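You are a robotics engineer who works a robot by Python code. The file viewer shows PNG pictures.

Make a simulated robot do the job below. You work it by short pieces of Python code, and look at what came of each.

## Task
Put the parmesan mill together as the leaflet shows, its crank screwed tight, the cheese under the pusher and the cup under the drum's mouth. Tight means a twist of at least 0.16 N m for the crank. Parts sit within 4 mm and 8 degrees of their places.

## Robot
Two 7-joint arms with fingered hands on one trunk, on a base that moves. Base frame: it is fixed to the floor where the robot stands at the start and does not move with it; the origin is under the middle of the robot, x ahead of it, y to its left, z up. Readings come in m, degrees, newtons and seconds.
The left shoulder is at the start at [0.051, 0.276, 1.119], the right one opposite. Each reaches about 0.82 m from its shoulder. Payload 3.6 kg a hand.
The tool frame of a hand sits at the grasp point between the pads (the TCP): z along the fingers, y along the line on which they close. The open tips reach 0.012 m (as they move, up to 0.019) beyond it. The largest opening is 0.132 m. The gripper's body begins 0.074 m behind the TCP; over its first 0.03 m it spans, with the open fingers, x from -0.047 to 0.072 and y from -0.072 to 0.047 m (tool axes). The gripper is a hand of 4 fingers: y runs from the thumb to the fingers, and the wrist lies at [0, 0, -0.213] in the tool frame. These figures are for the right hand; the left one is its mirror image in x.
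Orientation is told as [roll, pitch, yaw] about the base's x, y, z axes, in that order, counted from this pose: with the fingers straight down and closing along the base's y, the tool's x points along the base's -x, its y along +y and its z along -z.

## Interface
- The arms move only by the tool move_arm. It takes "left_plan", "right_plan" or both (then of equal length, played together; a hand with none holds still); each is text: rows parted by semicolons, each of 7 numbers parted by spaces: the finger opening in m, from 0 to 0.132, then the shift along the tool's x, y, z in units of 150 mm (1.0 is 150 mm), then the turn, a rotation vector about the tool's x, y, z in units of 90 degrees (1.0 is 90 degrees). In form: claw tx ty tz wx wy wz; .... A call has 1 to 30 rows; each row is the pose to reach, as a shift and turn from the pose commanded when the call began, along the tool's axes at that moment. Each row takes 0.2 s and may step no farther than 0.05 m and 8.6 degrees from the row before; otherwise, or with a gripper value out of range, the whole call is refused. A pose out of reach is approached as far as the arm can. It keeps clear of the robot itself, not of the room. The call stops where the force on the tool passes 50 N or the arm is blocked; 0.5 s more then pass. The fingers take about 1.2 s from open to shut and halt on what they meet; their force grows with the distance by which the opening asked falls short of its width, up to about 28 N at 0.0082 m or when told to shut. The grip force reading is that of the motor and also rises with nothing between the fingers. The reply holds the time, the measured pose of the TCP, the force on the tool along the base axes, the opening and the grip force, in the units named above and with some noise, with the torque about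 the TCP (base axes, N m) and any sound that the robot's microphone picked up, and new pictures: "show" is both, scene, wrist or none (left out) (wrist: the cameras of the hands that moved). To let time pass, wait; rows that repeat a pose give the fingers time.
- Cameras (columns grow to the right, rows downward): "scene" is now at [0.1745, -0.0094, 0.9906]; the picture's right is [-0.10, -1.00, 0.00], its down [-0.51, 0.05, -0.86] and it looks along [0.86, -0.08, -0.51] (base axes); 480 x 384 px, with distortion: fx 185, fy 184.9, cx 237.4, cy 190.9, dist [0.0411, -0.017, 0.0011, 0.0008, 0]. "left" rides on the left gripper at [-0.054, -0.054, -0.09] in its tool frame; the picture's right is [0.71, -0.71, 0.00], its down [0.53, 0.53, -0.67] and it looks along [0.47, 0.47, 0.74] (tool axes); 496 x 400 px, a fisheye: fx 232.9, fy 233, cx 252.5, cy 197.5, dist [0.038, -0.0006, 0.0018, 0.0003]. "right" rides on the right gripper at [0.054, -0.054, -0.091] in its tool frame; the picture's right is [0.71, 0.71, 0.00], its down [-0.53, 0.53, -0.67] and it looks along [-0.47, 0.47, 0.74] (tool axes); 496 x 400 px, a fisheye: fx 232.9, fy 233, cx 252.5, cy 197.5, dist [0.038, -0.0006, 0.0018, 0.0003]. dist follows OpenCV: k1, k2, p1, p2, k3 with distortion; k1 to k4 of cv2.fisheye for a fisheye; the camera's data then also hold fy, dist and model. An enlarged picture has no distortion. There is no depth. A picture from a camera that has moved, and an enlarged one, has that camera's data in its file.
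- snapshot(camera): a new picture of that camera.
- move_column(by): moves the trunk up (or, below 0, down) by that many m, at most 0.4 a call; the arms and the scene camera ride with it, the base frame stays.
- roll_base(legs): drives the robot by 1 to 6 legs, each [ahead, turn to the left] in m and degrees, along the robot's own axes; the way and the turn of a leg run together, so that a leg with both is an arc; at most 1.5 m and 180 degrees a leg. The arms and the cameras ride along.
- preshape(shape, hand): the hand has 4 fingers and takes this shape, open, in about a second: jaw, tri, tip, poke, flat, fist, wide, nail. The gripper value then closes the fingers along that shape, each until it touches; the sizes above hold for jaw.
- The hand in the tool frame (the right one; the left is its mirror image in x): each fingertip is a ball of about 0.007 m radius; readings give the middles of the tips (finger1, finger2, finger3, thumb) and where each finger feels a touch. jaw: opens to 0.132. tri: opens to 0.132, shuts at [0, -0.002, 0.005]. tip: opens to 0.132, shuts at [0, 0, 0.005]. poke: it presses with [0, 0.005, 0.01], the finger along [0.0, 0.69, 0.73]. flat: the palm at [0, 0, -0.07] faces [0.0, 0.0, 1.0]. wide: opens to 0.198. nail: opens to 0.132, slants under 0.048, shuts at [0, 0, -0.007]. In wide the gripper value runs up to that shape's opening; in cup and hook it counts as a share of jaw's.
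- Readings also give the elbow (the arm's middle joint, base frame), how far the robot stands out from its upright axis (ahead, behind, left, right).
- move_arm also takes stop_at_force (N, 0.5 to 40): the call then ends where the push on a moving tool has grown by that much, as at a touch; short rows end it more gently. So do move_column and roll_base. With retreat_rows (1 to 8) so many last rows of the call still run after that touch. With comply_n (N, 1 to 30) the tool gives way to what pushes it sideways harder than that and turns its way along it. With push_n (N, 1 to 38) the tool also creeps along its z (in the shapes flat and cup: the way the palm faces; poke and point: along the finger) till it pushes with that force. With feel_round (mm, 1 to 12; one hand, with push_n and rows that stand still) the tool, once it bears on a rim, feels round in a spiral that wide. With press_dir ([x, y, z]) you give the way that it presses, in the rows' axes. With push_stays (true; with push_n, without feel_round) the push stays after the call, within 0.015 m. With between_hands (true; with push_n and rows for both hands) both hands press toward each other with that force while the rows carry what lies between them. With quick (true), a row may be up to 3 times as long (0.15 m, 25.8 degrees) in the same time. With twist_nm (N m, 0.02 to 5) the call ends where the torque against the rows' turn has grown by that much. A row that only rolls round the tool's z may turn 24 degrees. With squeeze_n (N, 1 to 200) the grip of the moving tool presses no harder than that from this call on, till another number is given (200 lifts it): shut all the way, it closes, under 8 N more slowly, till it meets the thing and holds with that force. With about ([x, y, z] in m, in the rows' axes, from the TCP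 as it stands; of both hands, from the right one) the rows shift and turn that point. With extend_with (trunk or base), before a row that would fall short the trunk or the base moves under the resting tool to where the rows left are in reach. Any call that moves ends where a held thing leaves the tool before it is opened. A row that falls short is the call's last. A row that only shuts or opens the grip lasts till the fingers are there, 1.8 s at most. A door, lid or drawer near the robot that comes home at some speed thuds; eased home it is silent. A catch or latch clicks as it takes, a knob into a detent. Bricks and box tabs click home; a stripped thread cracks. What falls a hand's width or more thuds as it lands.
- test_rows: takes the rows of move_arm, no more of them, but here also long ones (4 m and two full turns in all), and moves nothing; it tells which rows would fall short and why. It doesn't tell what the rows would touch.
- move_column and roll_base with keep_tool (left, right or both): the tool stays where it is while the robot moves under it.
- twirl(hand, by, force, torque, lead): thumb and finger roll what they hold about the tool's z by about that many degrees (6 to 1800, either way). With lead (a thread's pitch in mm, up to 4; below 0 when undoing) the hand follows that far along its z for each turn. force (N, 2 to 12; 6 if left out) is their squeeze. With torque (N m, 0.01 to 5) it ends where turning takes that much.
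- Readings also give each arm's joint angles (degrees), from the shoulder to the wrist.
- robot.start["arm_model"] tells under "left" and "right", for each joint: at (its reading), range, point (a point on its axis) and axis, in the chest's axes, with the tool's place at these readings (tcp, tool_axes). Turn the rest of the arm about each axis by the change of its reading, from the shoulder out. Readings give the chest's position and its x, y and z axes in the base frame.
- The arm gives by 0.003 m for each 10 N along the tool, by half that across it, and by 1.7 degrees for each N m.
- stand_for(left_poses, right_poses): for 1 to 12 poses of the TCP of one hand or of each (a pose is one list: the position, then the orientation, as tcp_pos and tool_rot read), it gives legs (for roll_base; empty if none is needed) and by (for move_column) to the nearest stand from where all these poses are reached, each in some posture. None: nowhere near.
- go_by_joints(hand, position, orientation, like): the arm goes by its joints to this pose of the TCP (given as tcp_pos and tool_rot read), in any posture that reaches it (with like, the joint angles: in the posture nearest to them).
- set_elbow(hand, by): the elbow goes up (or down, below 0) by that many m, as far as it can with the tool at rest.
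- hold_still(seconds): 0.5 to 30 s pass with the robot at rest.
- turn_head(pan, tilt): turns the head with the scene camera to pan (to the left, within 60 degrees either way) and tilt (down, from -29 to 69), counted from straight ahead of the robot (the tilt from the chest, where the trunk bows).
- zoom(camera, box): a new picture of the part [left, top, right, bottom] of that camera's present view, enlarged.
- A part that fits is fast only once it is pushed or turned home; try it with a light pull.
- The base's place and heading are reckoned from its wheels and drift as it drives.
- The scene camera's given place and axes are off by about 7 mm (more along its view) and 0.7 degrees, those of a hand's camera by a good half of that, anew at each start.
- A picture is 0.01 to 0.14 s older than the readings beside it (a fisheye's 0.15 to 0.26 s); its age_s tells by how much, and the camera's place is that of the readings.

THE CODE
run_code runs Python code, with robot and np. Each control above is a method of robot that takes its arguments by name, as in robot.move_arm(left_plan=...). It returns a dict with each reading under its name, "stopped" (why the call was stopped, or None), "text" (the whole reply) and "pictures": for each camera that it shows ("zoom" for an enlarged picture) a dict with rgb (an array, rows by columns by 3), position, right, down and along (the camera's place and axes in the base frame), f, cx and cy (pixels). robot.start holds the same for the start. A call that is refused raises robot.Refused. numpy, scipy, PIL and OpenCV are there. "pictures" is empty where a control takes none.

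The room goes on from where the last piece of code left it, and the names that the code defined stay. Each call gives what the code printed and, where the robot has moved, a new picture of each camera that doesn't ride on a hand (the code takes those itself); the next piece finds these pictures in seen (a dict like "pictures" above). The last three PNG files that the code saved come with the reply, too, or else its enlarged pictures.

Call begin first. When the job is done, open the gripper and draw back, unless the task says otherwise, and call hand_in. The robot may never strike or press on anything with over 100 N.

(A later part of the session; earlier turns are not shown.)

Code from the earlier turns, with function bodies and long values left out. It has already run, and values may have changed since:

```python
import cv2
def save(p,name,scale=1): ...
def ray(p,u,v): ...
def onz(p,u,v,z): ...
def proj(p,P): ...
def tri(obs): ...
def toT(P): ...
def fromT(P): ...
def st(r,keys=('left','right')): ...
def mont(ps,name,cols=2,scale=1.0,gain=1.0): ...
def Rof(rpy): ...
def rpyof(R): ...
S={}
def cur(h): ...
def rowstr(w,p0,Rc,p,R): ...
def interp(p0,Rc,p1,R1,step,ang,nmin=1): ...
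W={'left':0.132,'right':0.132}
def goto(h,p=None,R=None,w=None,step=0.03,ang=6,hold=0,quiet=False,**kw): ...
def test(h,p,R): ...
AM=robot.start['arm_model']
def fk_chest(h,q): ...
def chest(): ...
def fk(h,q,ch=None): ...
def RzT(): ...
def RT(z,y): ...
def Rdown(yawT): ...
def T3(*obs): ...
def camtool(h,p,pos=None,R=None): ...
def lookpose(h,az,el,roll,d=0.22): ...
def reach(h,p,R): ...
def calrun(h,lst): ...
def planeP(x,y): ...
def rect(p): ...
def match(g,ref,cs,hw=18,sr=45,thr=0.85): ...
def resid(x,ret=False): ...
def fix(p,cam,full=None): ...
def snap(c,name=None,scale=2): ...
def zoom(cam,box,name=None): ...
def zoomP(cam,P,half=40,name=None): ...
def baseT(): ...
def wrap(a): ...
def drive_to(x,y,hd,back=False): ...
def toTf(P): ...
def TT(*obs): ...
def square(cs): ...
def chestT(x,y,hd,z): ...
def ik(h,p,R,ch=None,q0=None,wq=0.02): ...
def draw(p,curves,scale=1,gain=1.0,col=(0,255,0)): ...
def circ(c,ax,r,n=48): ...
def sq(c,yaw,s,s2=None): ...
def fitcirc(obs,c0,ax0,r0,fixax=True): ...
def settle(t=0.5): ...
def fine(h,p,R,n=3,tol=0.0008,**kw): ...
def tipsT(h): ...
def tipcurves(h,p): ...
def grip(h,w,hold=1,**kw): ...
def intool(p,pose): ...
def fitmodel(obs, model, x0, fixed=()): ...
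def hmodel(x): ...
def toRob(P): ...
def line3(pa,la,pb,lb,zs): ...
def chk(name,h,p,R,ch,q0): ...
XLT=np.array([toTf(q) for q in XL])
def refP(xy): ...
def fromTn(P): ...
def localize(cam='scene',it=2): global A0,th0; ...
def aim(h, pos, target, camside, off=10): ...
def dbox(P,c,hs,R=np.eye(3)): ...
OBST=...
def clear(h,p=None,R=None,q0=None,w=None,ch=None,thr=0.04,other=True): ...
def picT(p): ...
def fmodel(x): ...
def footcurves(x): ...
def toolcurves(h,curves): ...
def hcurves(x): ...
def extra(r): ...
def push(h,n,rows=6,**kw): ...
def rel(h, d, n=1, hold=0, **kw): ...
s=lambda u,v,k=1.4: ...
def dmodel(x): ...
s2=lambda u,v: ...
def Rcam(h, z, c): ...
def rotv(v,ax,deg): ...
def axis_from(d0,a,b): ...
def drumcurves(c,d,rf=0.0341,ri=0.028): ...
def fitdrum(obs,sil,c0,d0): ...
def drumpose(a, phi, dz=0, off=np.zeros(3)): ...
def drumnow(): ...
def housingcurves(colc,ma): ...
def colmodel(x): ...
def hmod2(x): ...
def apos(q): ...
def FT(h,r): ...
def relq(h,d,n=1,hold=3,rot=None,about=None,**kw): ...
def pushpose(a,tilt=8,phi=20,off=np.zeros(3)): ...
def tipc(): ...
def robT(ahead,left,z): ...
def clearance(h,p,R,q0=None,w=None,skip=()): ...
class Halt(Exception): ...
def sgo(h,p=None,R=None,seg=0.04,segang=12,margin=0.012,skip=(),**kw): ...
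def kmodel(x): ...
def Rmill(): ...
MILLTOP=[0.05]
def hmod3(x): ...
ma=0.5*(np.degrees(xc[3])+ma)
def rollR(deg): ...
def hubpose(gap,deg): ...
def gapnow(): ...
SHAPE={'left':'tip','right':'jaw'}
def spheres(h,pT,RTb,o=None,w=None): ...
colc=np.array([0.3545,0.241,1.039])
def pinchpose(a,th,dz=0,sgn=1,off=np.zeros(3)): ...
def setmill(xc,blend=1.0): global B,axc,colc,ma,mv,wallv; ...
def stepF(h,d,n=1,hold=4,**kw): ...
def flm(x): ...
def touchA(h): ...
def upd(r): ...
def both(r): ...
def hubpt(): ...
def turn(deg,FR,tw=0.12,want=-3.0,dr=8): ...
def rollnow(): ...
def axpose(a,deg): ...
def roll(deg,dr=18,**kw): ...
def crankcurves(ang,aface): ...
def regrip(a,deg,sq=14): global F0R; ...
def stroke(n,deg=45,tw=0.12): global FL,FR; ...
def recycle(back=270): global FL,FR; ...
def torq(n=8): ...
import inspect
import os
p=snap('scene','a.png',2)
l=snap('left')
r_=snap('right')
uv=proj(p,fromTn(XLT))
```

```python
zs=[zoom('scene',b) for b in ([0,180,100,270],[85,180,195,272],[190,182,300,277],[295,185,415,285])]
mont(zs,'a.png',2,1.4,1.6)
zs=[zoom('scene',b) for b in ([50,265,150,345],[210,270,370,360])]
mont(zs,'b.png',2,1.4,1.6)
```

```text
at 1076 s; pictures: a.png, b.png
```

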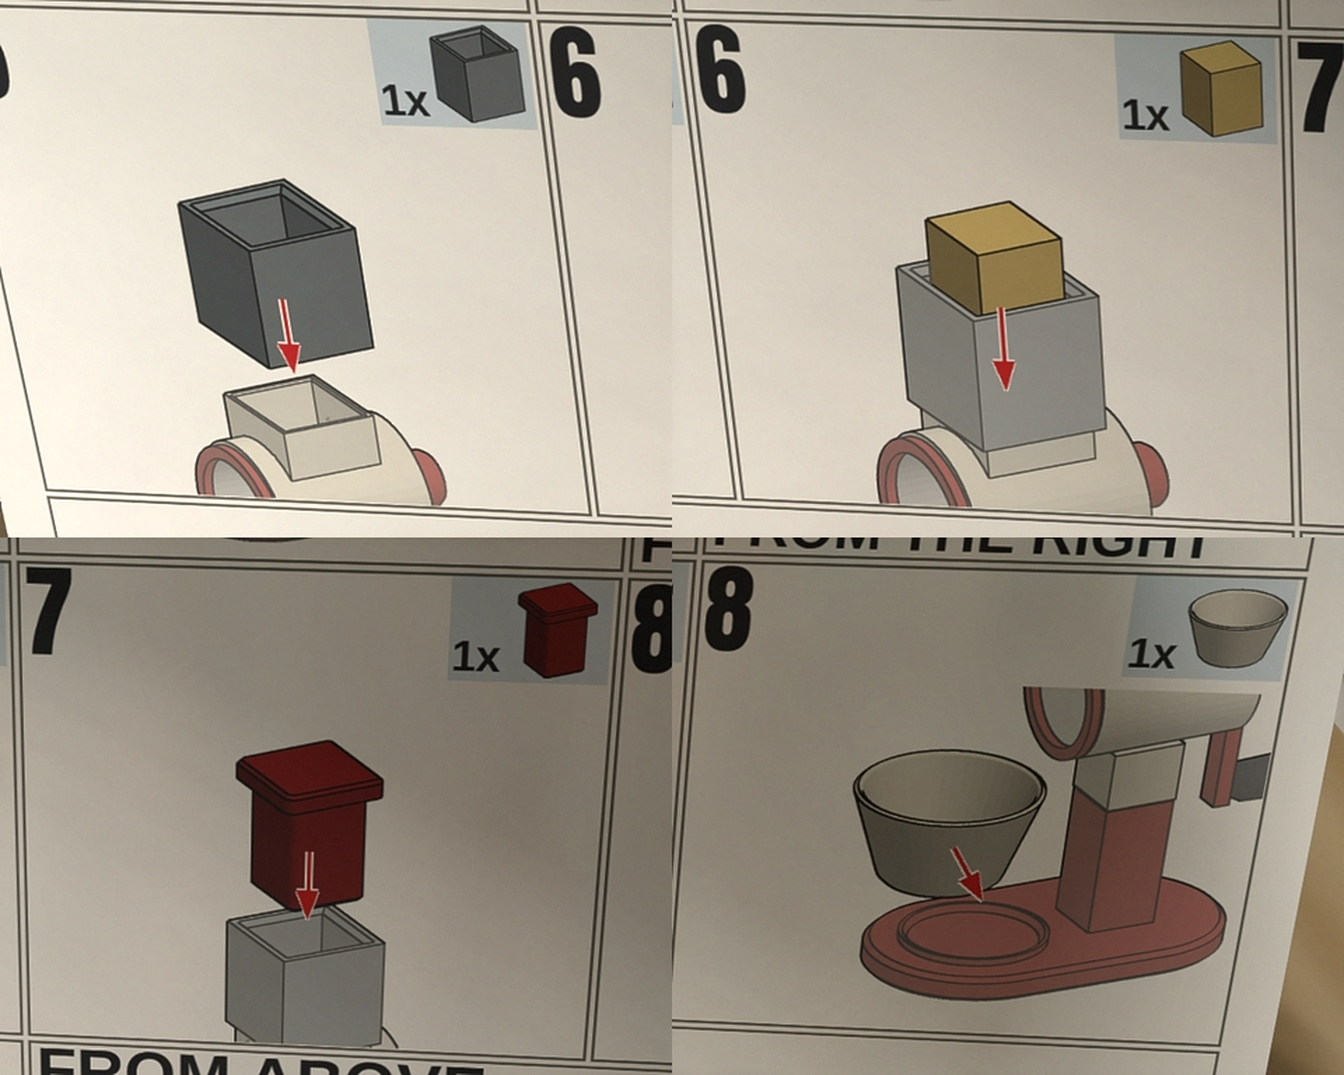

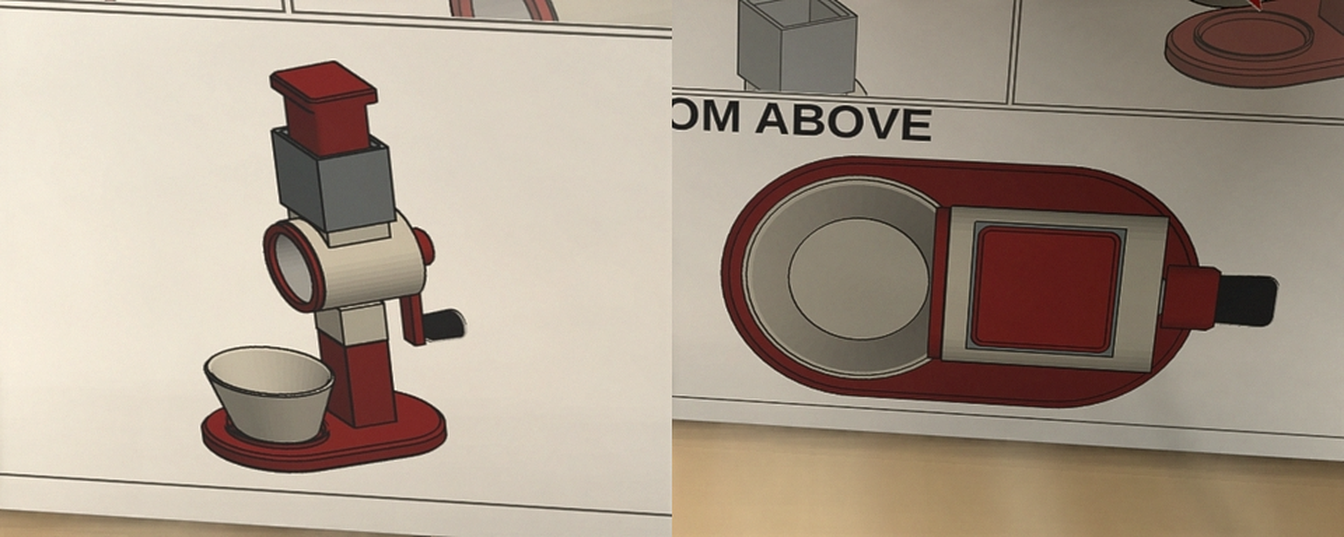

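```python
print({k:v for k,v in S.items() if 'chest' in k or 'stand' in k or 'elbow' in k})
print(baseT())
```

```text
{'left_elbow': [0.5692, 0.4603, 1.3906], 'right_elbow': [0.3259, -0.1526, 1.0667], 'stands out': [0.575, 0.261, 0.347, 0.577], 'chest position': [0.2134, 0.3376, 1.2395], 'chest axes': [[0.9703, -0.2416, -0.0085], [0.2416, 0.9704, 0.0001], [0.0083, -0.0021, 1.0]]}
[-0.173      0.321     14.2705792]
at 1076 s; pictures: none, as the robot has not moved
```

```python
import time
def evalpose(h,pT,R,ch,w,seeds,skip=('table',)):
    best=None
    for q0 in seeds:
        q,e,o=ik(h,fromT(pT),R,ch,q0,wq=0.05)
        sh=SHAPE[h]; SHAPE[h]='jaw'
        nm,P,rr=spheres(h,np.array(pT),R,o,w); SHAPE[h]=sh
        dm=(9,'')
        for k,f in OBST.items():
            if k=='mill' or k in skip: continue
            d=f(P)-rr; i=np.argmin(d)
            if d[i]<dm[0]: dm=(d[i],k+':'+nm[i])
        lim=np.array(AM[h]['range']); ml=np.min(np.minimum(q-lim[:,0],lim[:,1]-q))
        sc=min(dm[0]*1000,40)-5*e+min(ml,15)
        if best is None or sc>best[0]: best=(sc,round(e,1),round(dm[0]*1000),dm[1],round(ml),q.round(0),toTf(o[3]).round(2))
    return best
print(AM['right']['range'],AM['left']['range'])
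for h in ('left','right'):
    o=fk(h,S[h+'_joint angles'])[2]; print(h,[toTf(x).round(3) for x in o])
```

```text
[[-66.0, 170.0], [-23.0, 147.0], [-147.0, 147.0], [2.0, 144.0], [-164.0, 164.0], [-115.0, 115.0], [-172.0, 172.0]] [[-66.0, 170.0], [-23.0, 147.0], [-147.0, 147.0], [2.0, 144.0], [-164.0, 164.0], [-115.0, 115.0], [-172.0, 172.0]]
left [array([-0.21 ,  0.534,  1.241]), array([-0.208,  0.595,  1.269]), array([-0.125,  0.601,  1.313]), array([0.081, 0.599, 1.391]), array([0.164, 0.565, 1.354]), array([0.294, 0.479, 1.236]), array([0.304, 0.44 , 1.199])]
right [array([-0.103,  0.118,  1.241]), array([-0.074,  0.056,  1.244]), array([-0.011,  0.017,  1.187]), array([ 0.157, -0.059,  1.067]), array([ 0.243, -0.078,  1.027]), array([ 0.435, -0.076,  0.988]), array([ 0.421, -0.023,  0.988])]
at 1076 s; pictures: none, as the robot has not moved
```

```python
def Rdc(h,camdir): # pointing down with camera toward camdir (deg, table)
    return Rcam(h,[0,0,-1],[np.cos(np.radians(camdir)),np.sin(np.radians(camdir)),0])
seedsL=[[110,30,-100,60,20,60,0],[100,50,-80,50,0,80,90],[100,50,-80,50,0,80,-90]]
t0=time.time()
for (x,y,hd,z) in [(-0.2,0.30,-20,1.36),(-0.21,0.28,-30,1.36),(-0.21,0.33,-35,1.36),(-0.19,0.30,-10,1.36),(-0.21,0.28,-30,1.30)]:
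    ch=chestT(x,y,hd,z); print((x,y,hd,z))
    for nm,pT,cd,w in [('chute',(0.4475,0.5715,0.885),83,0.08),('chute',(0.4475,0.5715,0.885),263,0.08),('cheese',(0.431,0.44,0.875),253,0.06),('mill',(0.355,0.242,1.07),238.9,0.06),('millhi',(0.355,0.242,1.17),238.9,0.06)]:
        print('  ',nm,cd,evalpose('left',pT,Rdc('left',cd),ch,w,seedsL))
print(time.time()-t0)
```

```text
(-0.2, 0.3, -20, 1.36)
   chute 83 (np.float64(32.036318148677), np.float64(0.0), 17, 'box:finger', 28, array([  65.,   44., -119.,   38.,  -47.,   47.,   52.]), array([0.22, 0.6 , 1.28]))
   chute 263 (np.float64(32.03622440692597), np.float64(0.0), 17, 'box:finger', 28, array([  65.,   44., -119.,   38.,  -47.,   47., -128.]), array([0.22, 0.6 , 1.28]))
   cheese 253 (np.float64(26.985095539744787), np.float64(0.0), 12, 'box:finger', 24, array([  70.,   31., -123.,   38.,  -50.,   47., -123.]), array([0.23, 0.53, 1.27]))
   mill 238.9 (np.float64(54.532655878539856), np.float64(0.1), 105, 'leaf:finger', 28, array([ 100.,   27., -119.,   67.,  -57.,   56., -101.]), array([0.23, 0.46, 1.43]))
   millhi 238.9 (np.float64(54.608160164243685), np.float64(0.1), 119, 'wall:finger', 33, array([ 108.,   33., -114.,   71.,  -55.,   66., -101.]), array([0.22, 0.48, 1.48]))
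(-0.21, 0.28, -30, 1.36)
   chute 83 (np.float64(31.807787701924223), np.float64(0.1), 17, 'box:finger', 28, array([  61.,   62., -119.,   54.,  -48.,   39.,   53.]), array([0.25, 0.6 , 1.31]))
   chute 263 (np.float64(31.807564187474632), np.float64(0.1), 17, 'box:finger', 28, array([  61.,   62., -119.,   54.,  -48.,   39., -127.]), array([0.25, 0.6 , 1.31]))
   cheese 253 (np.float64(26.634672730586377), np.float64(0.1), 12, 'box:finger', 22, array([  69.,   50., -125.,   58.,  -54.,   37., -116.]), array([0.27, 0.53, 1.31]))
   mill 238.9 (np.float64(54.491471068568245), np.float64(0.1), 105, 'leaf:finger', 17, array([ 104.,   43., -130.,   85.,  -56.,   46.,  -96.]), array([0.26, 0.44, 1.47]))
   millhi 238.9 (np.float64(54.50787747284938), np.float64(0.1), 119, 'wall:finger', 22, array([ 113.,   50., -125.,   88.,  -55.,   58.,  -97.]), array([0.24, 0.47, 1.52]))
(-0.21, 0.33, -35, 1.36)
   chute 83 (np.float64(31.625105480053097), np.float64(0.1), 17, 'box:finger', 23, array([  63.,   66., -124.,   63.,  -50.,   34.,   62.]), array([0.28, 0.62, 1.33]))
   chute 263 (np.float64(31.624848851062936), np.float64(0.1), 17, 'box:finger', 23, array([  63.,   66., -124.,   63.,  -50.,   34., -118.]), array([0.28, 0.62, 1.33]))
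   cheese 253 (np.float64(26.510340670855687), np.float64(0.1), 12, 'box:finger', 15, array([  72.,   50., -132.,   63.,  -50.,   32., -111.]), array([0.29, 0.53, 1.32]))
   mill 238.9 (np.float64(54.51003869373016), np.float64(0.1), 105, 'leaf:finger', 16, array([ 104.,   43., -131.,   84.,  -55.,   46.,  -93.]), array([0.27, 0.45, 1.47]))
   millhi 238.9 (np.float64(54.52564351222534), np.float64(0.1), 119, 'wall:finger', 21, array([ 113.,   50., -126.,   87.,  -53.,   58.,  -94.]), array([0.26, 0.48, 1.52]))
(-0.19, 0.3, -10, 1.36)
   chute 83 (np.float64(-21.661402679863322), np.float64(9.7), 17, 'box:finger', 10, array([  64.,   23., -118.,   12.,  -44.,   56.,   43.]), array([0.17, 0.57, 1.23]))
   chute 263 (np.float64(-21.42407451243764), np.float64(9.7), 17, 'box:finger', 10, array([  65.,   22., -133.,   12.,  -29.,   55., -139.]), array([0.18, 0.57, 1.23]))
   cheese 253 (np.float64(-38.366382657204376), np.float64(12.0), 12, 'box:finger', 10, array([  68.,   10., -136.,   12.,  -32.,   54., -135.]), array([0.17, 0.5 , 1.23]))
   mill 238.9 (np.float64(54.76997693866481), np.float64(0.0), 105, 'leaf:finger', 29, array([  99.,   11., -118.,   49.,  -51.,   62., -111.]), array([0.18, 0.45, 1.4 ]))
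   millhi 238.9 (np.float64(54.79479536390666), np.float64(0.0), 119, 'wall:finger', 34, array([ 108.,   17., -113.,   54.,  -50.,   71., -110.]), array([0.18, 0.46, 1.46]))
(-0.21, 0.28, -30, 1.3)
   chute 83 (np.float64(31.663372642881406), np.float64(0.1), 17, 'box:finger', 26, array([  70.,   71., -121.,   66.,  -54.,   41.,   60.]), array([0.25, 0.63, 1.3 ]))
   chute 263 (np.float64(31.66318253132953), np.float64(0.1), 17, 'box:finger', 26, array([  70.,   71., -121.,   66.,  -54.,   41., -120.]), array([0.25, 0.63, 1.3 ]))
   cheese 253 (np.float64(26.49465573142283), np.float64(0.1), 12, 'box:finger', 21, array([  77.,   58., -126.,   70.,  -60.,   39., -110.]), array([0.27, 0.55, 1.3 ]))
   mill 238.9 (np.float64(54.499942217457416), np.float64(0.1), 105, 'leaf:finger', 20, array([ 110.,   48., -127.,   88.,  -56.,   53.,  -97.]), array([0.25, 0.46, 1.44]))
   millhi 238.9 (np.float64(54.521565240270235), np.float64(0.1), 119, 'wall:finger', 25, array([ 117.,   53., -122.,   87.,  -53.,   66.,  -98.]), array([0.23, 0.48, 1.48]))
14.190460681915283
at 1076 s; pictures: none, as the robot has not moved
```

```python
r=upd(robot.move_column(by=0.13)); st(r); print(S['chest position'])
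clear('left');clear('right')
print(toTf(cur('left')[0]),toTf(cur('right')[0]))
```

```text
t=1077.8 stopped=None base=[0.2142, 0.3367, -14.2]
 left: pos=[0.6623, 0.0992, 1.2208] rot=[0.0, 48.0, 75.6] F=[-0.3, -0.4, 0.1] T=[0.03, -0.01, 0.0] w=0.0838 gf=0.0 q=[109.9, 21.8, -113.2, 73.3, -1.1, 29.3, 17.1]
 right: pos=[0.6145, -0.0972, 1.1164] rot=[-90.1, 45.0, 165.5] F=[-0.8, 0.6, 0.0] T=[-0.01, -0.02, 0.02] w=0.0392 gf=0.1 q=[36.6, 31.3, 10.4, 37.6, 108.6, -110.4, 36.5]
[0.2127, 0.3386, 1.3692]
left [ 110.   21. -113.   73.   -1.   30.   17.] e 0.0 elbow [0.089 0.642 1.485] []
right [  37.   32.   10.   36.  108. -111.   36.] e 0.0 elbow [ 0.16  -0.031  1.187] []
[0.33376366 0.32550228 1.2208    ] [0.38536983 0.13006789 1.1164    ]
at 1078 s; pictures: scene
```

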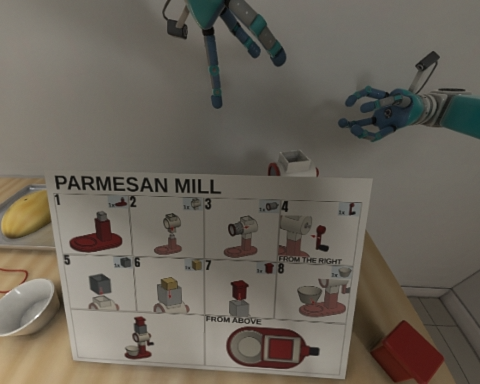

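```python
R=Rdc('left',280)
sgo('left',fromT([0.27,0.42,1.24]),None,margin=0.03)
r=upd(robot.preshape(shape='jaw',hand='left')); SHAPE['left']='jaw'; W['left']=0.132
grip('left',0.08,squeeze_n=4)
clear('left',fromT([0.22,0.55,1.22]),R)
Rr=Rcam('right',[0.6,0.8,0],[0,0,1])
clear('right',fromT([0.27,0.12,1.22]),Rr)
print(RzT().T@cur('left')[1])
```

```text
left [ 112.   43. -115.   97.   -4.   25.   13.] e 0.0 elbow [0.04  0.74  1.523] []
left w 0.0797 gf 0.0 F [-0.4, 0.1, 0.5] None [[-0.0464, 0.0005, 0.0049], [0.0, 0.0455, 0.0049], [0.0466, -0.0003, 0.0047], [-0.0009, -0.0466, 0.0048]] []
left [ 123.   41. -119.   99.  -53.   58.  -80.] e 0.0 elbow [0.025 0.713 1.572] []
right [ -1.  -4.  39. 133.  81. -83.  85.] e 0.0 elbow [-0.072  0.058  1.058] []
[[ 1.58141815e-01 -9.71670606e-01  1.75634279e-01]
 [-6.50174542e-01 -2.36339234e-01 -7.22091983e-01]
 [ 7.43144825e-01  5.55111512e-17 -6.69130606e-01]]
at 1084 s; pictures: scene
```

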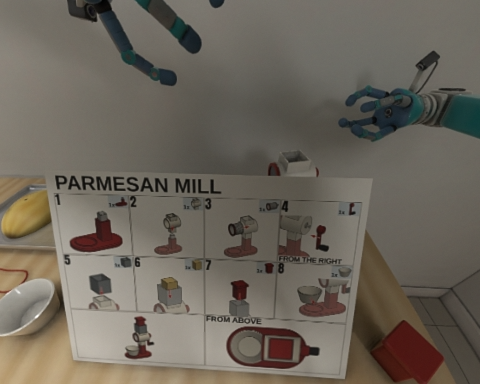

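```python
sgo('left',fromT([0.25,0.52,1.22]),R,margin=0.03,step=0.03,ang=7)
Rr=Rcam('right',[0.85,0.5,-0.1],[0,0,1])
clear('right',fromT([0.36,0.10,1.2]),Rr)
sgo('right',fromT([0.36,0.10,1.2]),Rr,margin=0.03,step=0.03,ang=7)
st(S); print(S['stands out'],S['chest position'])
```

```text
left [ 115.   37. -108.   90.  -59.   67.  -77.] e 0.0 elbow [0.052 0.704 1.534] []
right [ 11. -15.  43. 130.  49. -76.  84.] e 0.0 elbow [-0.027  0.135  1.074] []
right [ -4.   9.  21. 129.  52. -52. 105.] e 0.0 elbow [-0.067 -0.005  1.064] []
t=1099.3 stopped=None base=[0.2142, 0.3367, -14.2]
 left: pos=[0.6831, 0.3111, 1.2208] rot=[-0.1, 0.1, -63.3] F=[-0.5, 1.0, 0.1] T=[0.04, -0.02, 0.03] w=0.0801 gf=0.1 q=[114.7, 36.8, -107.5, 89.6, -58.6, 66.8, -76.9]
 right: pos=[0.5769, -0.1145, 1.1991] rot=[-82.1, 44.7, 97.4] F=[-0.5, 0.0, 0.9] T=[-0.01, 0.0, -0.04] w=0.0392 gf=0.2 q=[-3.7, 9.2, 21.2, 129.2, 51.4, -52.1, 105.5]
[0.523, 0.261, 0.386, 0.464] [0.2119, 0.3388, 1.37]
at 1099 s; pictures: scene
```

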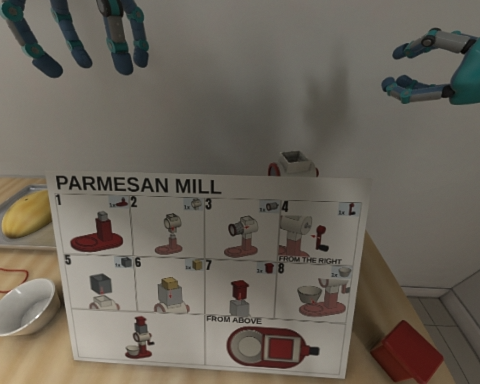

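```python
r=upd(robot.roll_base(legs=[[-0.125,0]])); print(r['stopped'],baseT())
upd(robot.turn_head(pan=0,tilt=30)); localize()
```

```text
None [-0.294      0.292     14.5705792]
108 rms 0.12 dz 0.0003 [-0.294      0.292     14.5705792] -> [-0.293  0.292 14.563]
108 rms 0.12 dz 0.0003 [-0.293       0.292      14.56299863] -> [-0.293  0.292 14.554]
at 1102 s; pictures: scene, 1616_zoom.png
```

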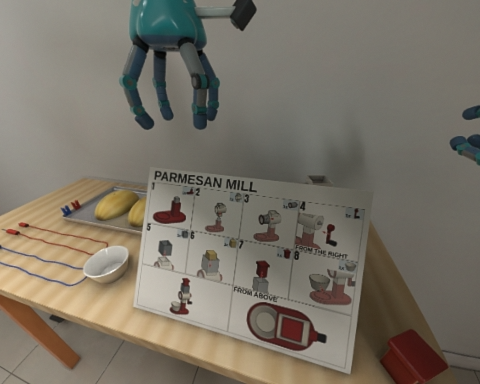

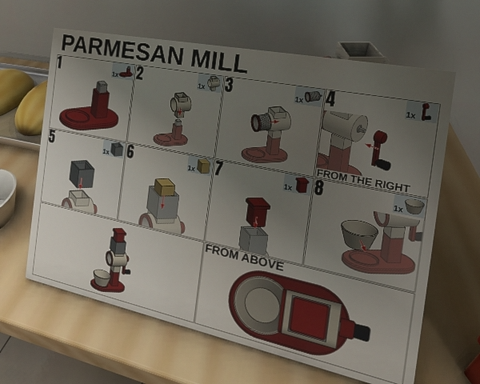

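```python
r=upd(robot.roll_base(legs=[[0,-68],[-0.09,0],[0,30]])); print(r['stopped'],baseT())
upd(robot.turn_head(pan=25,tilt=28)); localize()
```

```text
None [ -0.34         0.391      -26.14577135]
108 rms 0.09 dz 0.0002 [ -0.34         0.391      -26.14577135] -> [ -0.343   0.388 -25.259]
108 rms 0.1 dz 0.0002 [ -0.343        0.388      -25.25882989] -> [ -0.343   0.388 -25.259]
at 1110 s; pictures: scene, 1622_zoom.png
```

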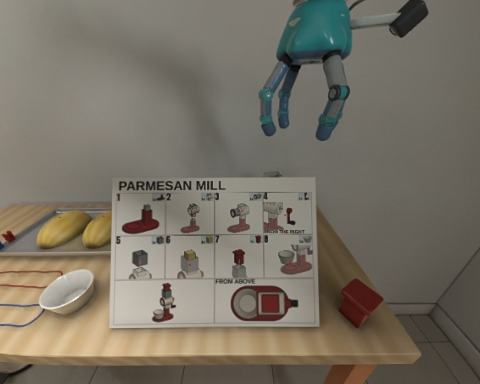

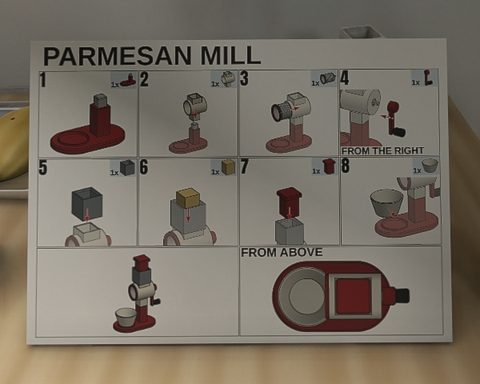

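```python
r=upd(robot.roll_base(legs=[[0.142,0]])); print(r['stopped'],baseT())
upd(robot.turn_head(pan=30,tilt=38)); localize()
clear('left');clear('right'); print(toTf(cur('left')[0]),toTf(cur('right')[0]),S['chest position'])
```

```text
None [ -0.218        0.322      -25.05874127]
108 rms 0.12 dz 0.0003 [ -0.218        0.322      -25.05874127] -> [ -0.217   0.323 -25.127]
108 rms 0.12 dz 0.0003 [ -0.217        0.323      -25.12661953] -> [ -0.217   0.323 -25.134]
left [ 114.   37. -108.   89.  -59.   67.  -77.] e 0.0 elbow [0.207 0.471 1.534] []
right [ -4.   9.  21. 129.  52. -51. 105.] e 0.0 elbow [-0.34   0.004  1.065] []
[0.24138059 0.2019584  1.2203    ] [ 0.05416129 -0.19217384  1.1967    ] [0.1793, 0.3583, 1.371]
at 1113 s; pictures: scene, 1628_zoom.png
```

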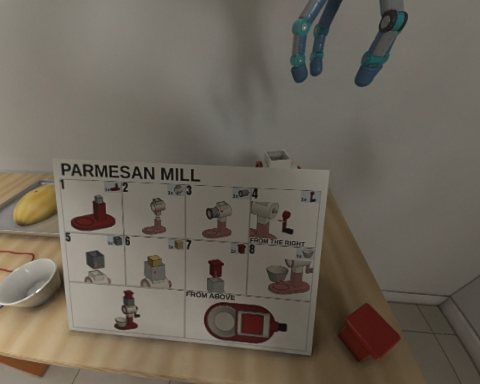

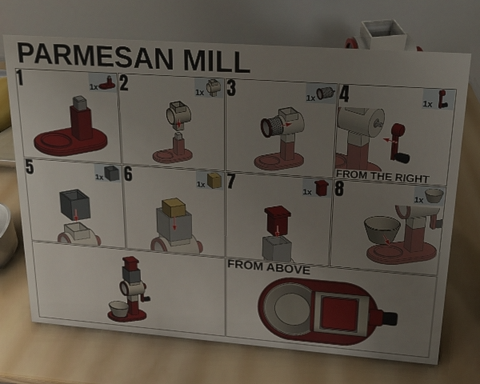

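```python
sgo('left',fromT([colc[0],colc[1],1.16]),Rdc('left',238.9),margin=0.03,step=0.03,ang=7)
CV=[]
for cd in (238.9,328.9,148.9):
    R=Rdc('left',cd); P=fromT([colc[0],colc[1],1.075])
    if cd==148.9: sgo('left',P,Rdc('left',238.9),margin=0.015,segang=30,step=0.03,ang=8)
    sgo('left',P,R,margin=0.015,segang=30,step=0.03,ang=8); fine('left',P,R,n=1)
    CV.append(picT(zoomP('left',fromT(colc),55)))
def drawT(p,curves,scale=1,gain=1.0,col=(0,255,0)):
    im=np.clip(p['rgb'].astype(float)*gain,0,255).astype(np.uint8)
    im=cv2.resize(im,None,fx=scale,fy=scale,interpolation=cv2.INTER_CUBIC).copy()
    for c in curves:
        c=np.atleast_2d(c); uv=(proj(p,c)+0.5)*scale-0.5
        if len(uv)==1: cv2.drawMarker(im,tuple(int(round(x)) for x in uv[0]),col,cv2.MARKER_CROSS,9,1)
        else: cv2.polylines(im,[np.round(uv*16).astype(np.int32)],False,col,1,cv2.LINE_AA,4)
    return {'rgb':im}
mont([drawT(p,[sq(colc,ma,0.049)],1,1.6) for p in CV],'a.png',2,1.4)
mont(CV,'b.png',2,1.4,1.6)
print(CV[0]['rgb'].shape)
```

```text
left [ 101.   38. -109.   70.  -62.   67.  -97.] e 0.0 elbow [0.235 0.486 1.467] []
left [  95.   33. -112.   68.  -65.   60.  -96.] e 0.0 elbow [0.239 0.473 1.422] ['mill:finger 27']
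left at [0.3555 0.2403 1.0752] err mm [ 0.1 -1.3  0.2] deg [ 0.32 -0.03 -0.03] F [-0.01, 0.46, -0.07]
left [  99.   30. -122.   67.  -54.   55.  -11.] e 0.0 elbow [0.231 0.454 1.441] ['mill:finger 27']
left at [0.3556 0.2416 1.0757] err mm [ 0.2 -0.1  0.7] deg [ 0.07  0.12 -0.23] F [0.21, 0.01, 0.04]
left [  94.   33. -111.   68.  -66.   60.  -96.] e 0.0 elbow [0.239 0.471 1.42 ] ['mill:finger 26']
Traceback (most recent call last):
  File "code149", line 6, in <module>
    sgo('left',P,R,margin=0.015,segang=30,step=0.03,ang=8); fine('left',P,R,n=1)
    ~~~^^^^^^^^^^^^^^^^^^^^^^^^^^^^^^^^^^^^^^^^^^^^^^^^^^^
  File "code91", line 18, in sgo
    if d<margin or e>3: raise Halt(f'{h}: predicted {n} {d*1000:.0f} mm, ik err {e:.1f} at {toT(a)} elbow {el.round(3)}')
                        ^^^^^^^^^^^^^^^^^^^^^^^^^^^^^^^^^^^^^^^^^^^^^^^^^^^^^^^^^^^^^^^^^^^^^^^^^^^^^^^^^^^^^^^^^^^^^^^^^
Halt: left: predicted mill:finger 27 mm, ik err 21.6 at [0.355 0.242 1.075] elbow [0.248 0.508 1.379]
at 1131 s; pictures: scene, 1642_zoom.png, 1650_zoom.png
```

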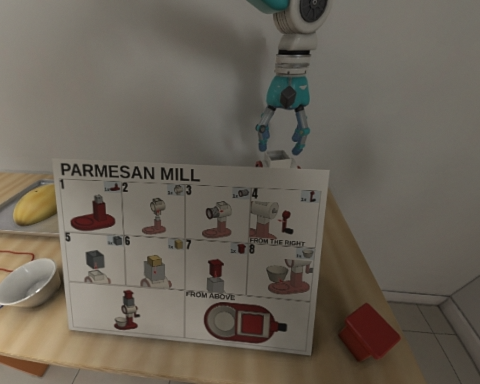

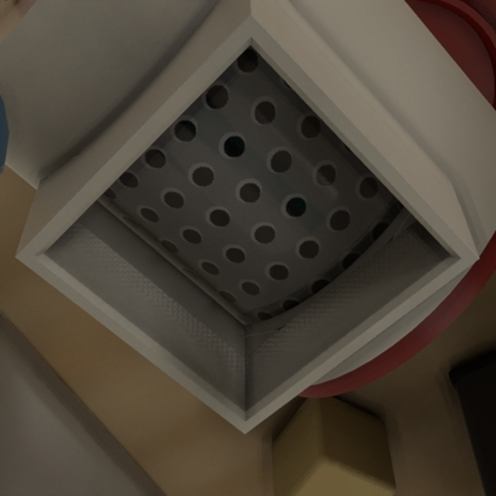

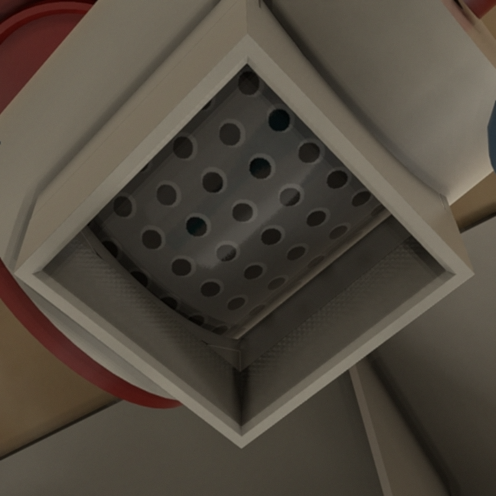

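```python
P=fromT([colc[0],colc[1],1.075])
for cd in (238.9,328.9,58.9):
    R=Rdc('left',cd); sgo('left',P,R,margin=0.015,segang=45,step=0.03,ang=8)
fine('left',P,R,n=1)
CV.append(picT(zoomP('left',fromT(colc),55)))
def drawT(p,curves,scale=1,gain=1.0,col=(0,255,0)):
    im=np.clip(p['rgb'].astype(float)*gain,0,255).astype(np.uint8)
    im=cv2.resize(im,None,fx=scale,fy=scale,interpolation=cv2.INTER_CUBIC).copy()
    for c in curves:
        c=np.atleast_2d(c); uv=(proj(p,c)+0.5)*scale-0.5
        if len(uv)==1: cv2.drawMarker(im,tuple(int(round(x)) for x in uv[0]),col,cv2.MARKER_CROSS,9,1)
        else: cv2.polylines(im,[np.round(uv*16).astype(np.int32)],False,col,1,cv2.LINE_AA,4)
    return {'rgb':im}
mont([drawT(p,[sq(colc,ma,0.049)],1,1.6) for p in CV],'a.png',2,1.4)
mont(CV,'b.png',2,1.4,1.6)
print(CV[0]['rgb'].shape)
```

```text
left [  94.   33. -111.   67.  -66.   61.  -97.] e 0.0 elbow [0.239 0.472 1.418] ['mill:finger 25']
left [  99.   30. -122.   67.  -54.   55.  -11.] e 0.0 elbow [0.232 0.455 1.441] ['mill:finger 27']
left [ 102.   28. -128.   67.  -47.   52.   76.] e 0.0 elbow [0.226 0.442 1.449] ['mill:finger 25']
left at [0.3556 0.2424 1.0736] err mm [ 0.2  0.8 -1.4] deg [0.   0.   0.17] F [0.17, 0.21, -0.27]
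(496, 496, 3)
at 1142 s; pictures: scene, a.png, b.png
```

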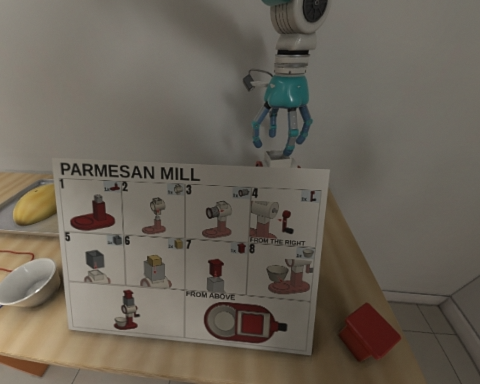

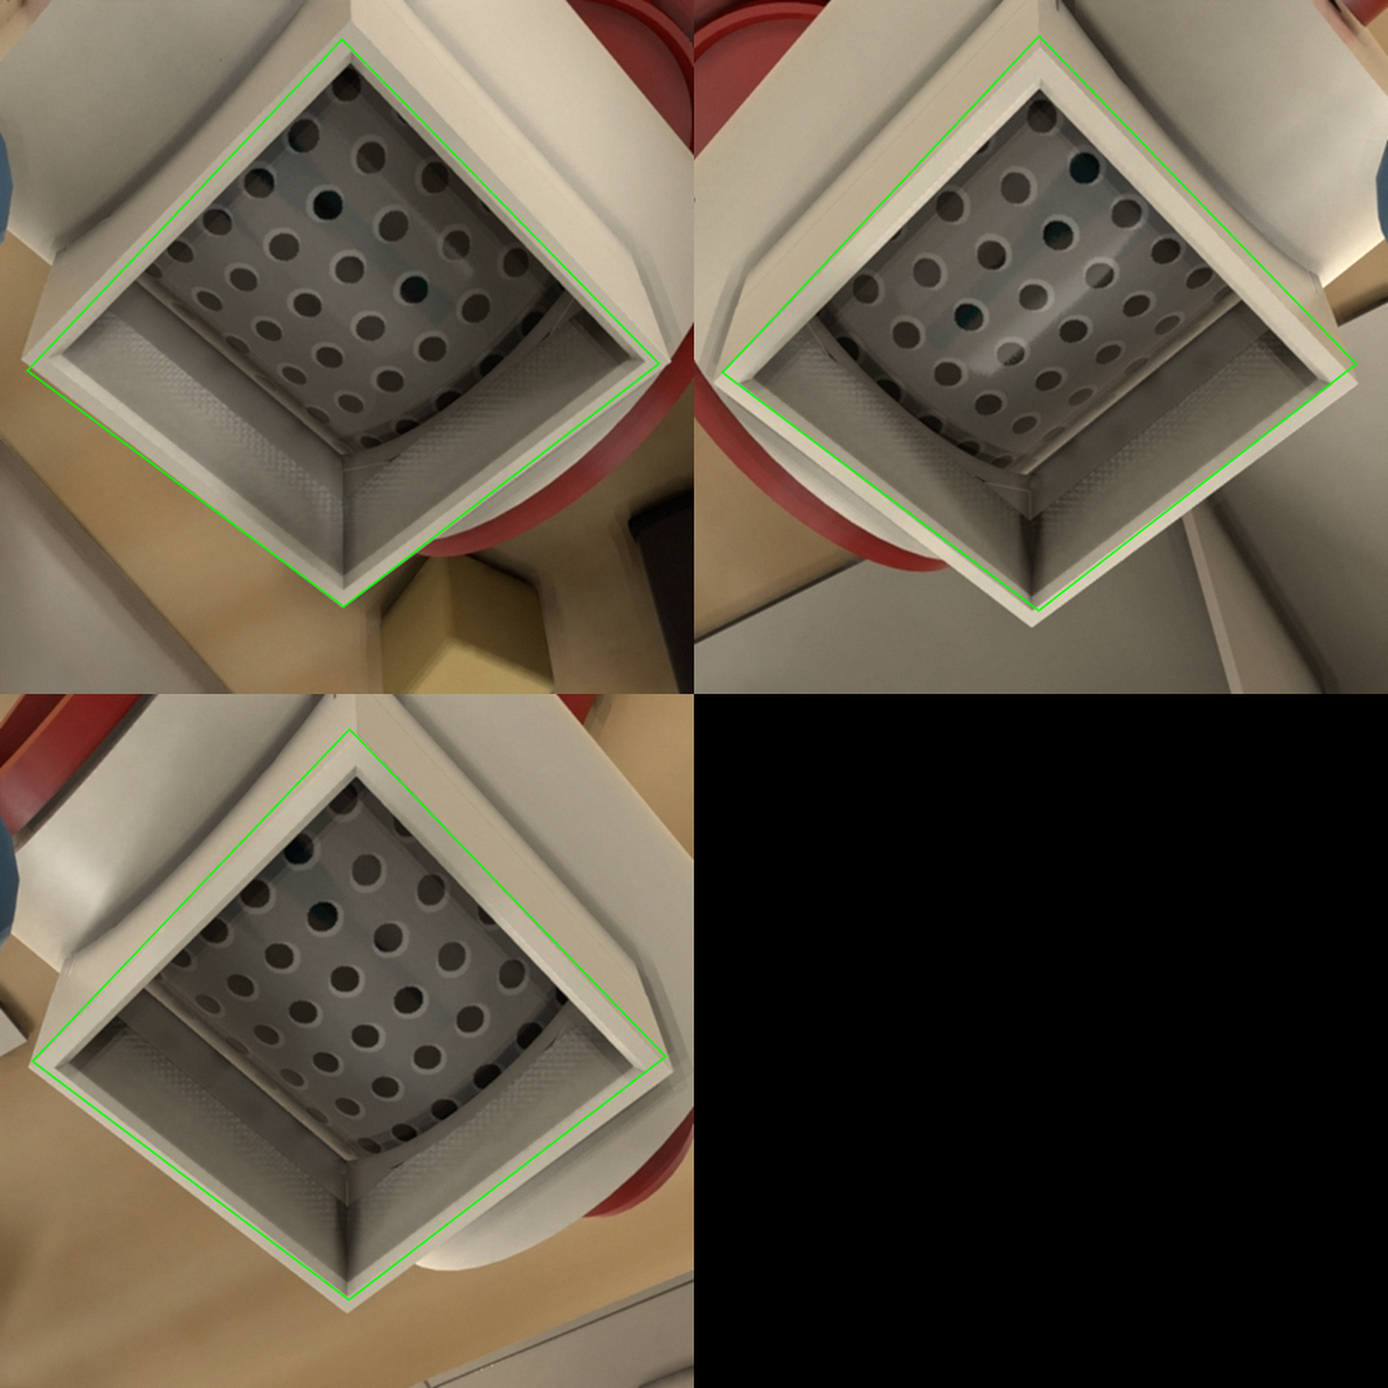

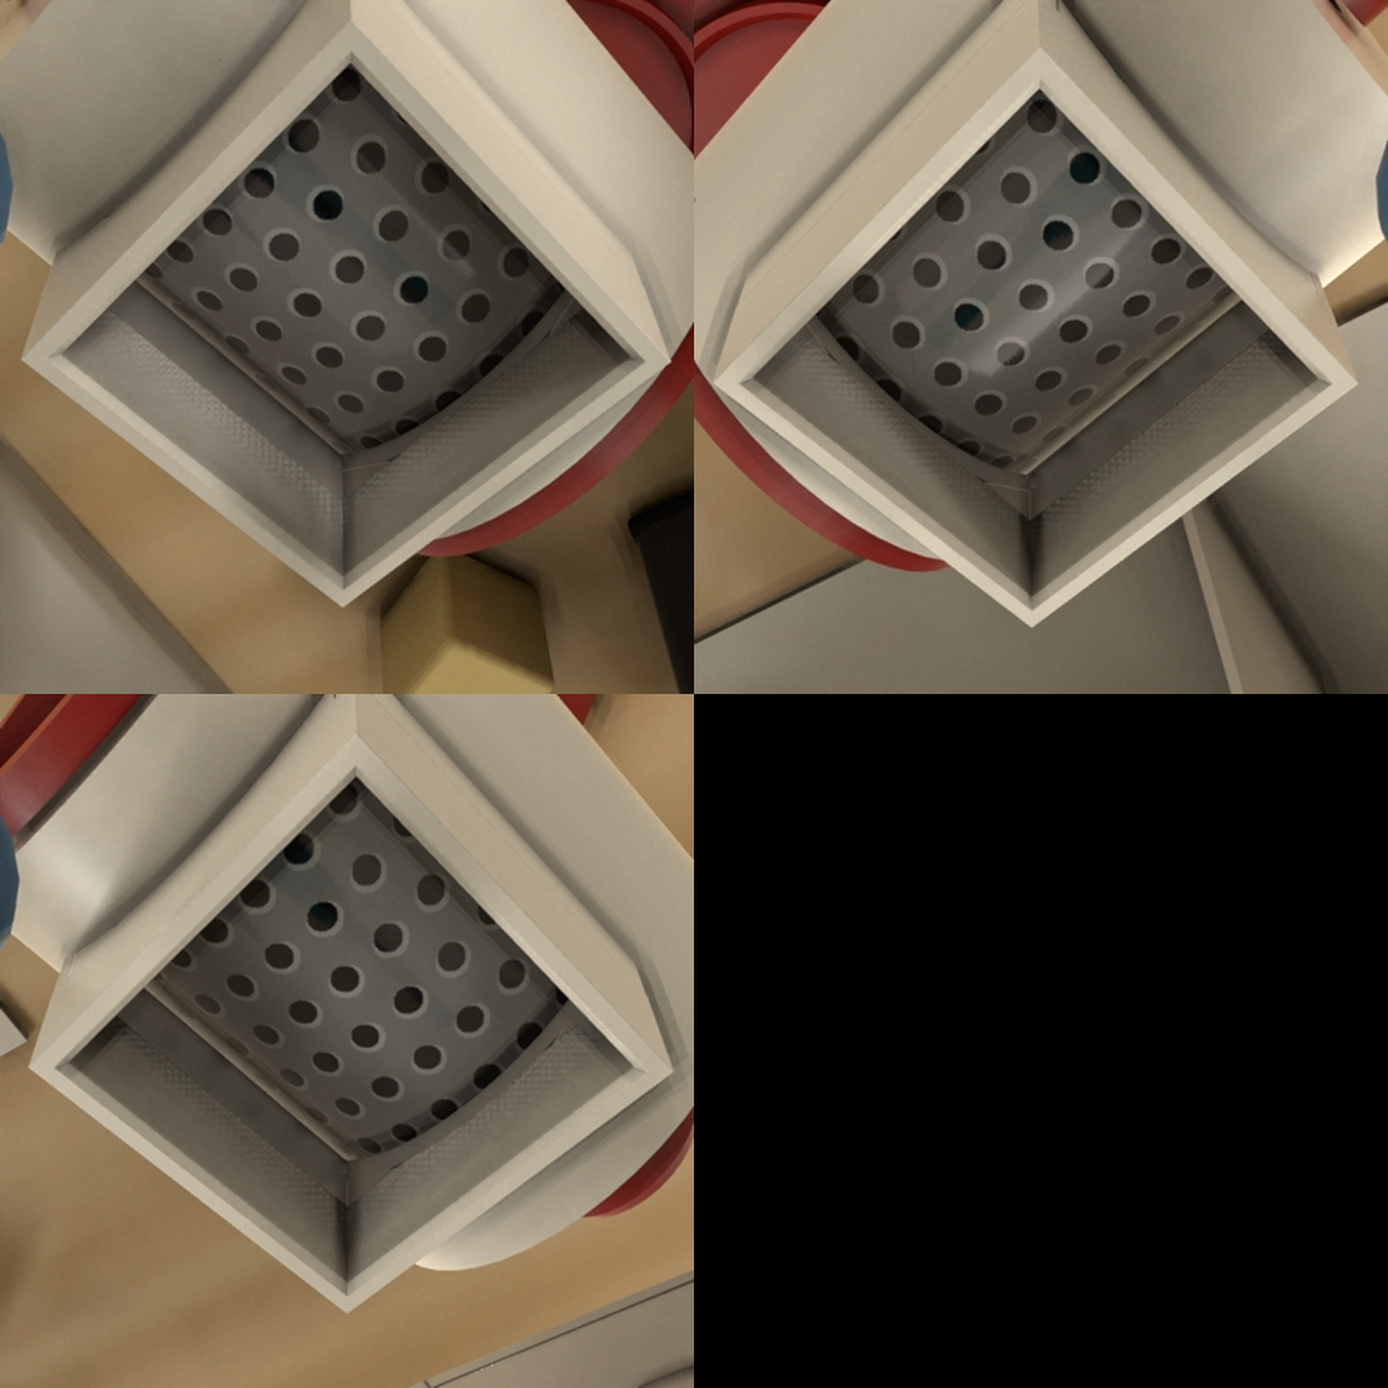

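```python
def tl(k,u,v,W_=694.4): return ((u-(k%2)*W_+0.5)/1.4-0.5,(v-(k//2)*W_+0.5)/1.4-0.5)
def sqmodel(x):
    # x: cx,cy,cz,yaw(deg/1000),side -> corners keyed by k (direction yaw+45+90k)
    return {k:np.array([x[0]+x[4]/2**.5*np.cos(np.radians(x[3]*1000+45+90*k)),x[1]+x[4]/2**.5*np.sin(np.radians(x[3]*1000+45+90*k)),x[2]]) for k in range(4)}
# directions: k0=59,k1=149,k2=239,k3=329
obs=[(CV[0],0,[tl(0,342,608)]),(CV[0],1,[tl(0,671,361)]),(CV[0],3,[tl(0,21,359)]),(CV[0],2,[tl(0,351,19)]),
     (CV[1],1,[tl(1,1031,628)]),(CV[1],2,[tl(1,1358,382)]),(CV[1],0,[tl(1,713,382)]),(CV[1],3,[tl(1,1040,46)]),
     (CV[2],2,[tl(2,347,1313)]),(CV[2],3,[tl(2,674,1071)]),(CV[2],1,[tl(2,28,1067)]),(CV[2],0,[tl(2,357,733)])]
xC=fitmodel(obs,sqmodel,[*colc,0.0139,0.049]); print(xC[3]*1000)
for i in range(3): fitmodel(obs[4*i:4*i+4],sqmodel,xC,fixed=[(4,1e5)])
```

```text
x [0.3548 0.2415 1.0394 0.0131 0.0499] rms 0.63 max 1.2
13.061378825264947
x [0.3543 0.2406 1.0394 0.0131 0.0499] rms 0.06 max 0.09
x [0.3546 0.2426 1.0394 0.0131 0.0499] rms 0.07 max 0.14
x [0.3553 0.241  1.0393 0.0131 0.0499] rms 0.03 max 0.06
at 1142 s; pictures: none, as the robot has not moved
```

```python
COL=xC[:3].copy(); CYAW=13.1
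sgo('left',fromT([0.36,0.27,1.12]),Rdc('left',70),margin=0.015,step=0.03,ang=8)
sgo('left',fromT([0.42,0.50,1.06]),Rdc('left',83),margin=0.02,step=0.03,ang=8)
ch0=np.array([0.4475,0.5715,0.896])
sgo('left',fromT([0.44,0.5715,0.98]),Rdc('left',83),margin=0.015,step=0.02,ang=8); settle()
l=snap('left'); z=zoomP('left',fromT(ch0),60); mont([l,z],'a.png',2,1.4,1.5)
```

```text
left [ 106.   36. -128.   74.  -48.   54.   87.] e 0.0 elbow [0.228 0.477 1.486] []
left [  92.   64. -125.   80.  -62.   50.   81.] e 0.0 elbow [0.234 0.642 1.446] []
left [  77.   63. -121.   65.  -58.   46.   67.] e 0.0 elbow [0.236 0.657 1.382] ['box:finger 31', 'wall:finger 39']
at 1152 s; pictures: scene, a.png
```

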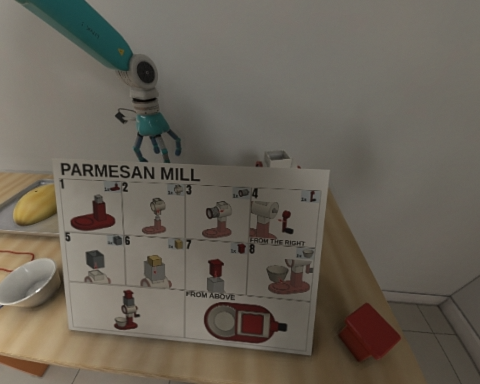

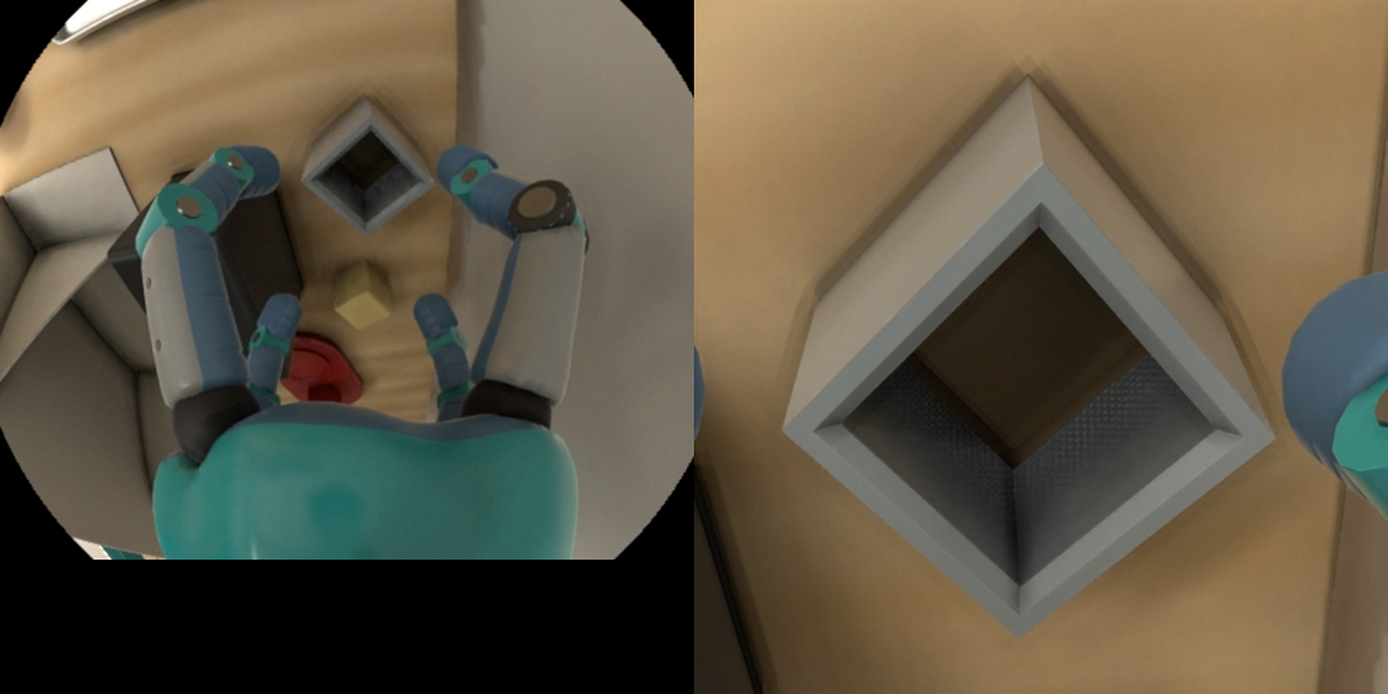

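```python
H0=picT(z)
P=fromT([0.44,0.5715,0.98])
sgo('left',P,Rdc('left',173),margin=0.015,segang=30,step=0.02,ang=8); settle()
H1=picT(zoomP('left',fromT(ch0),60))
H1c=picT(zoomP('left',fromT([0.431,0.44,0.87]),50))
mont([H0,H1,H1c],'a.png',2,1.4,1.5)
```

```text
left [  82.   60. -133.   66.  -48.   41.  154.] e 0.0 elbow [0.244 0.637 1.396] ['box:finger 28']
at 1156 s; pictures: scene, a.png
```

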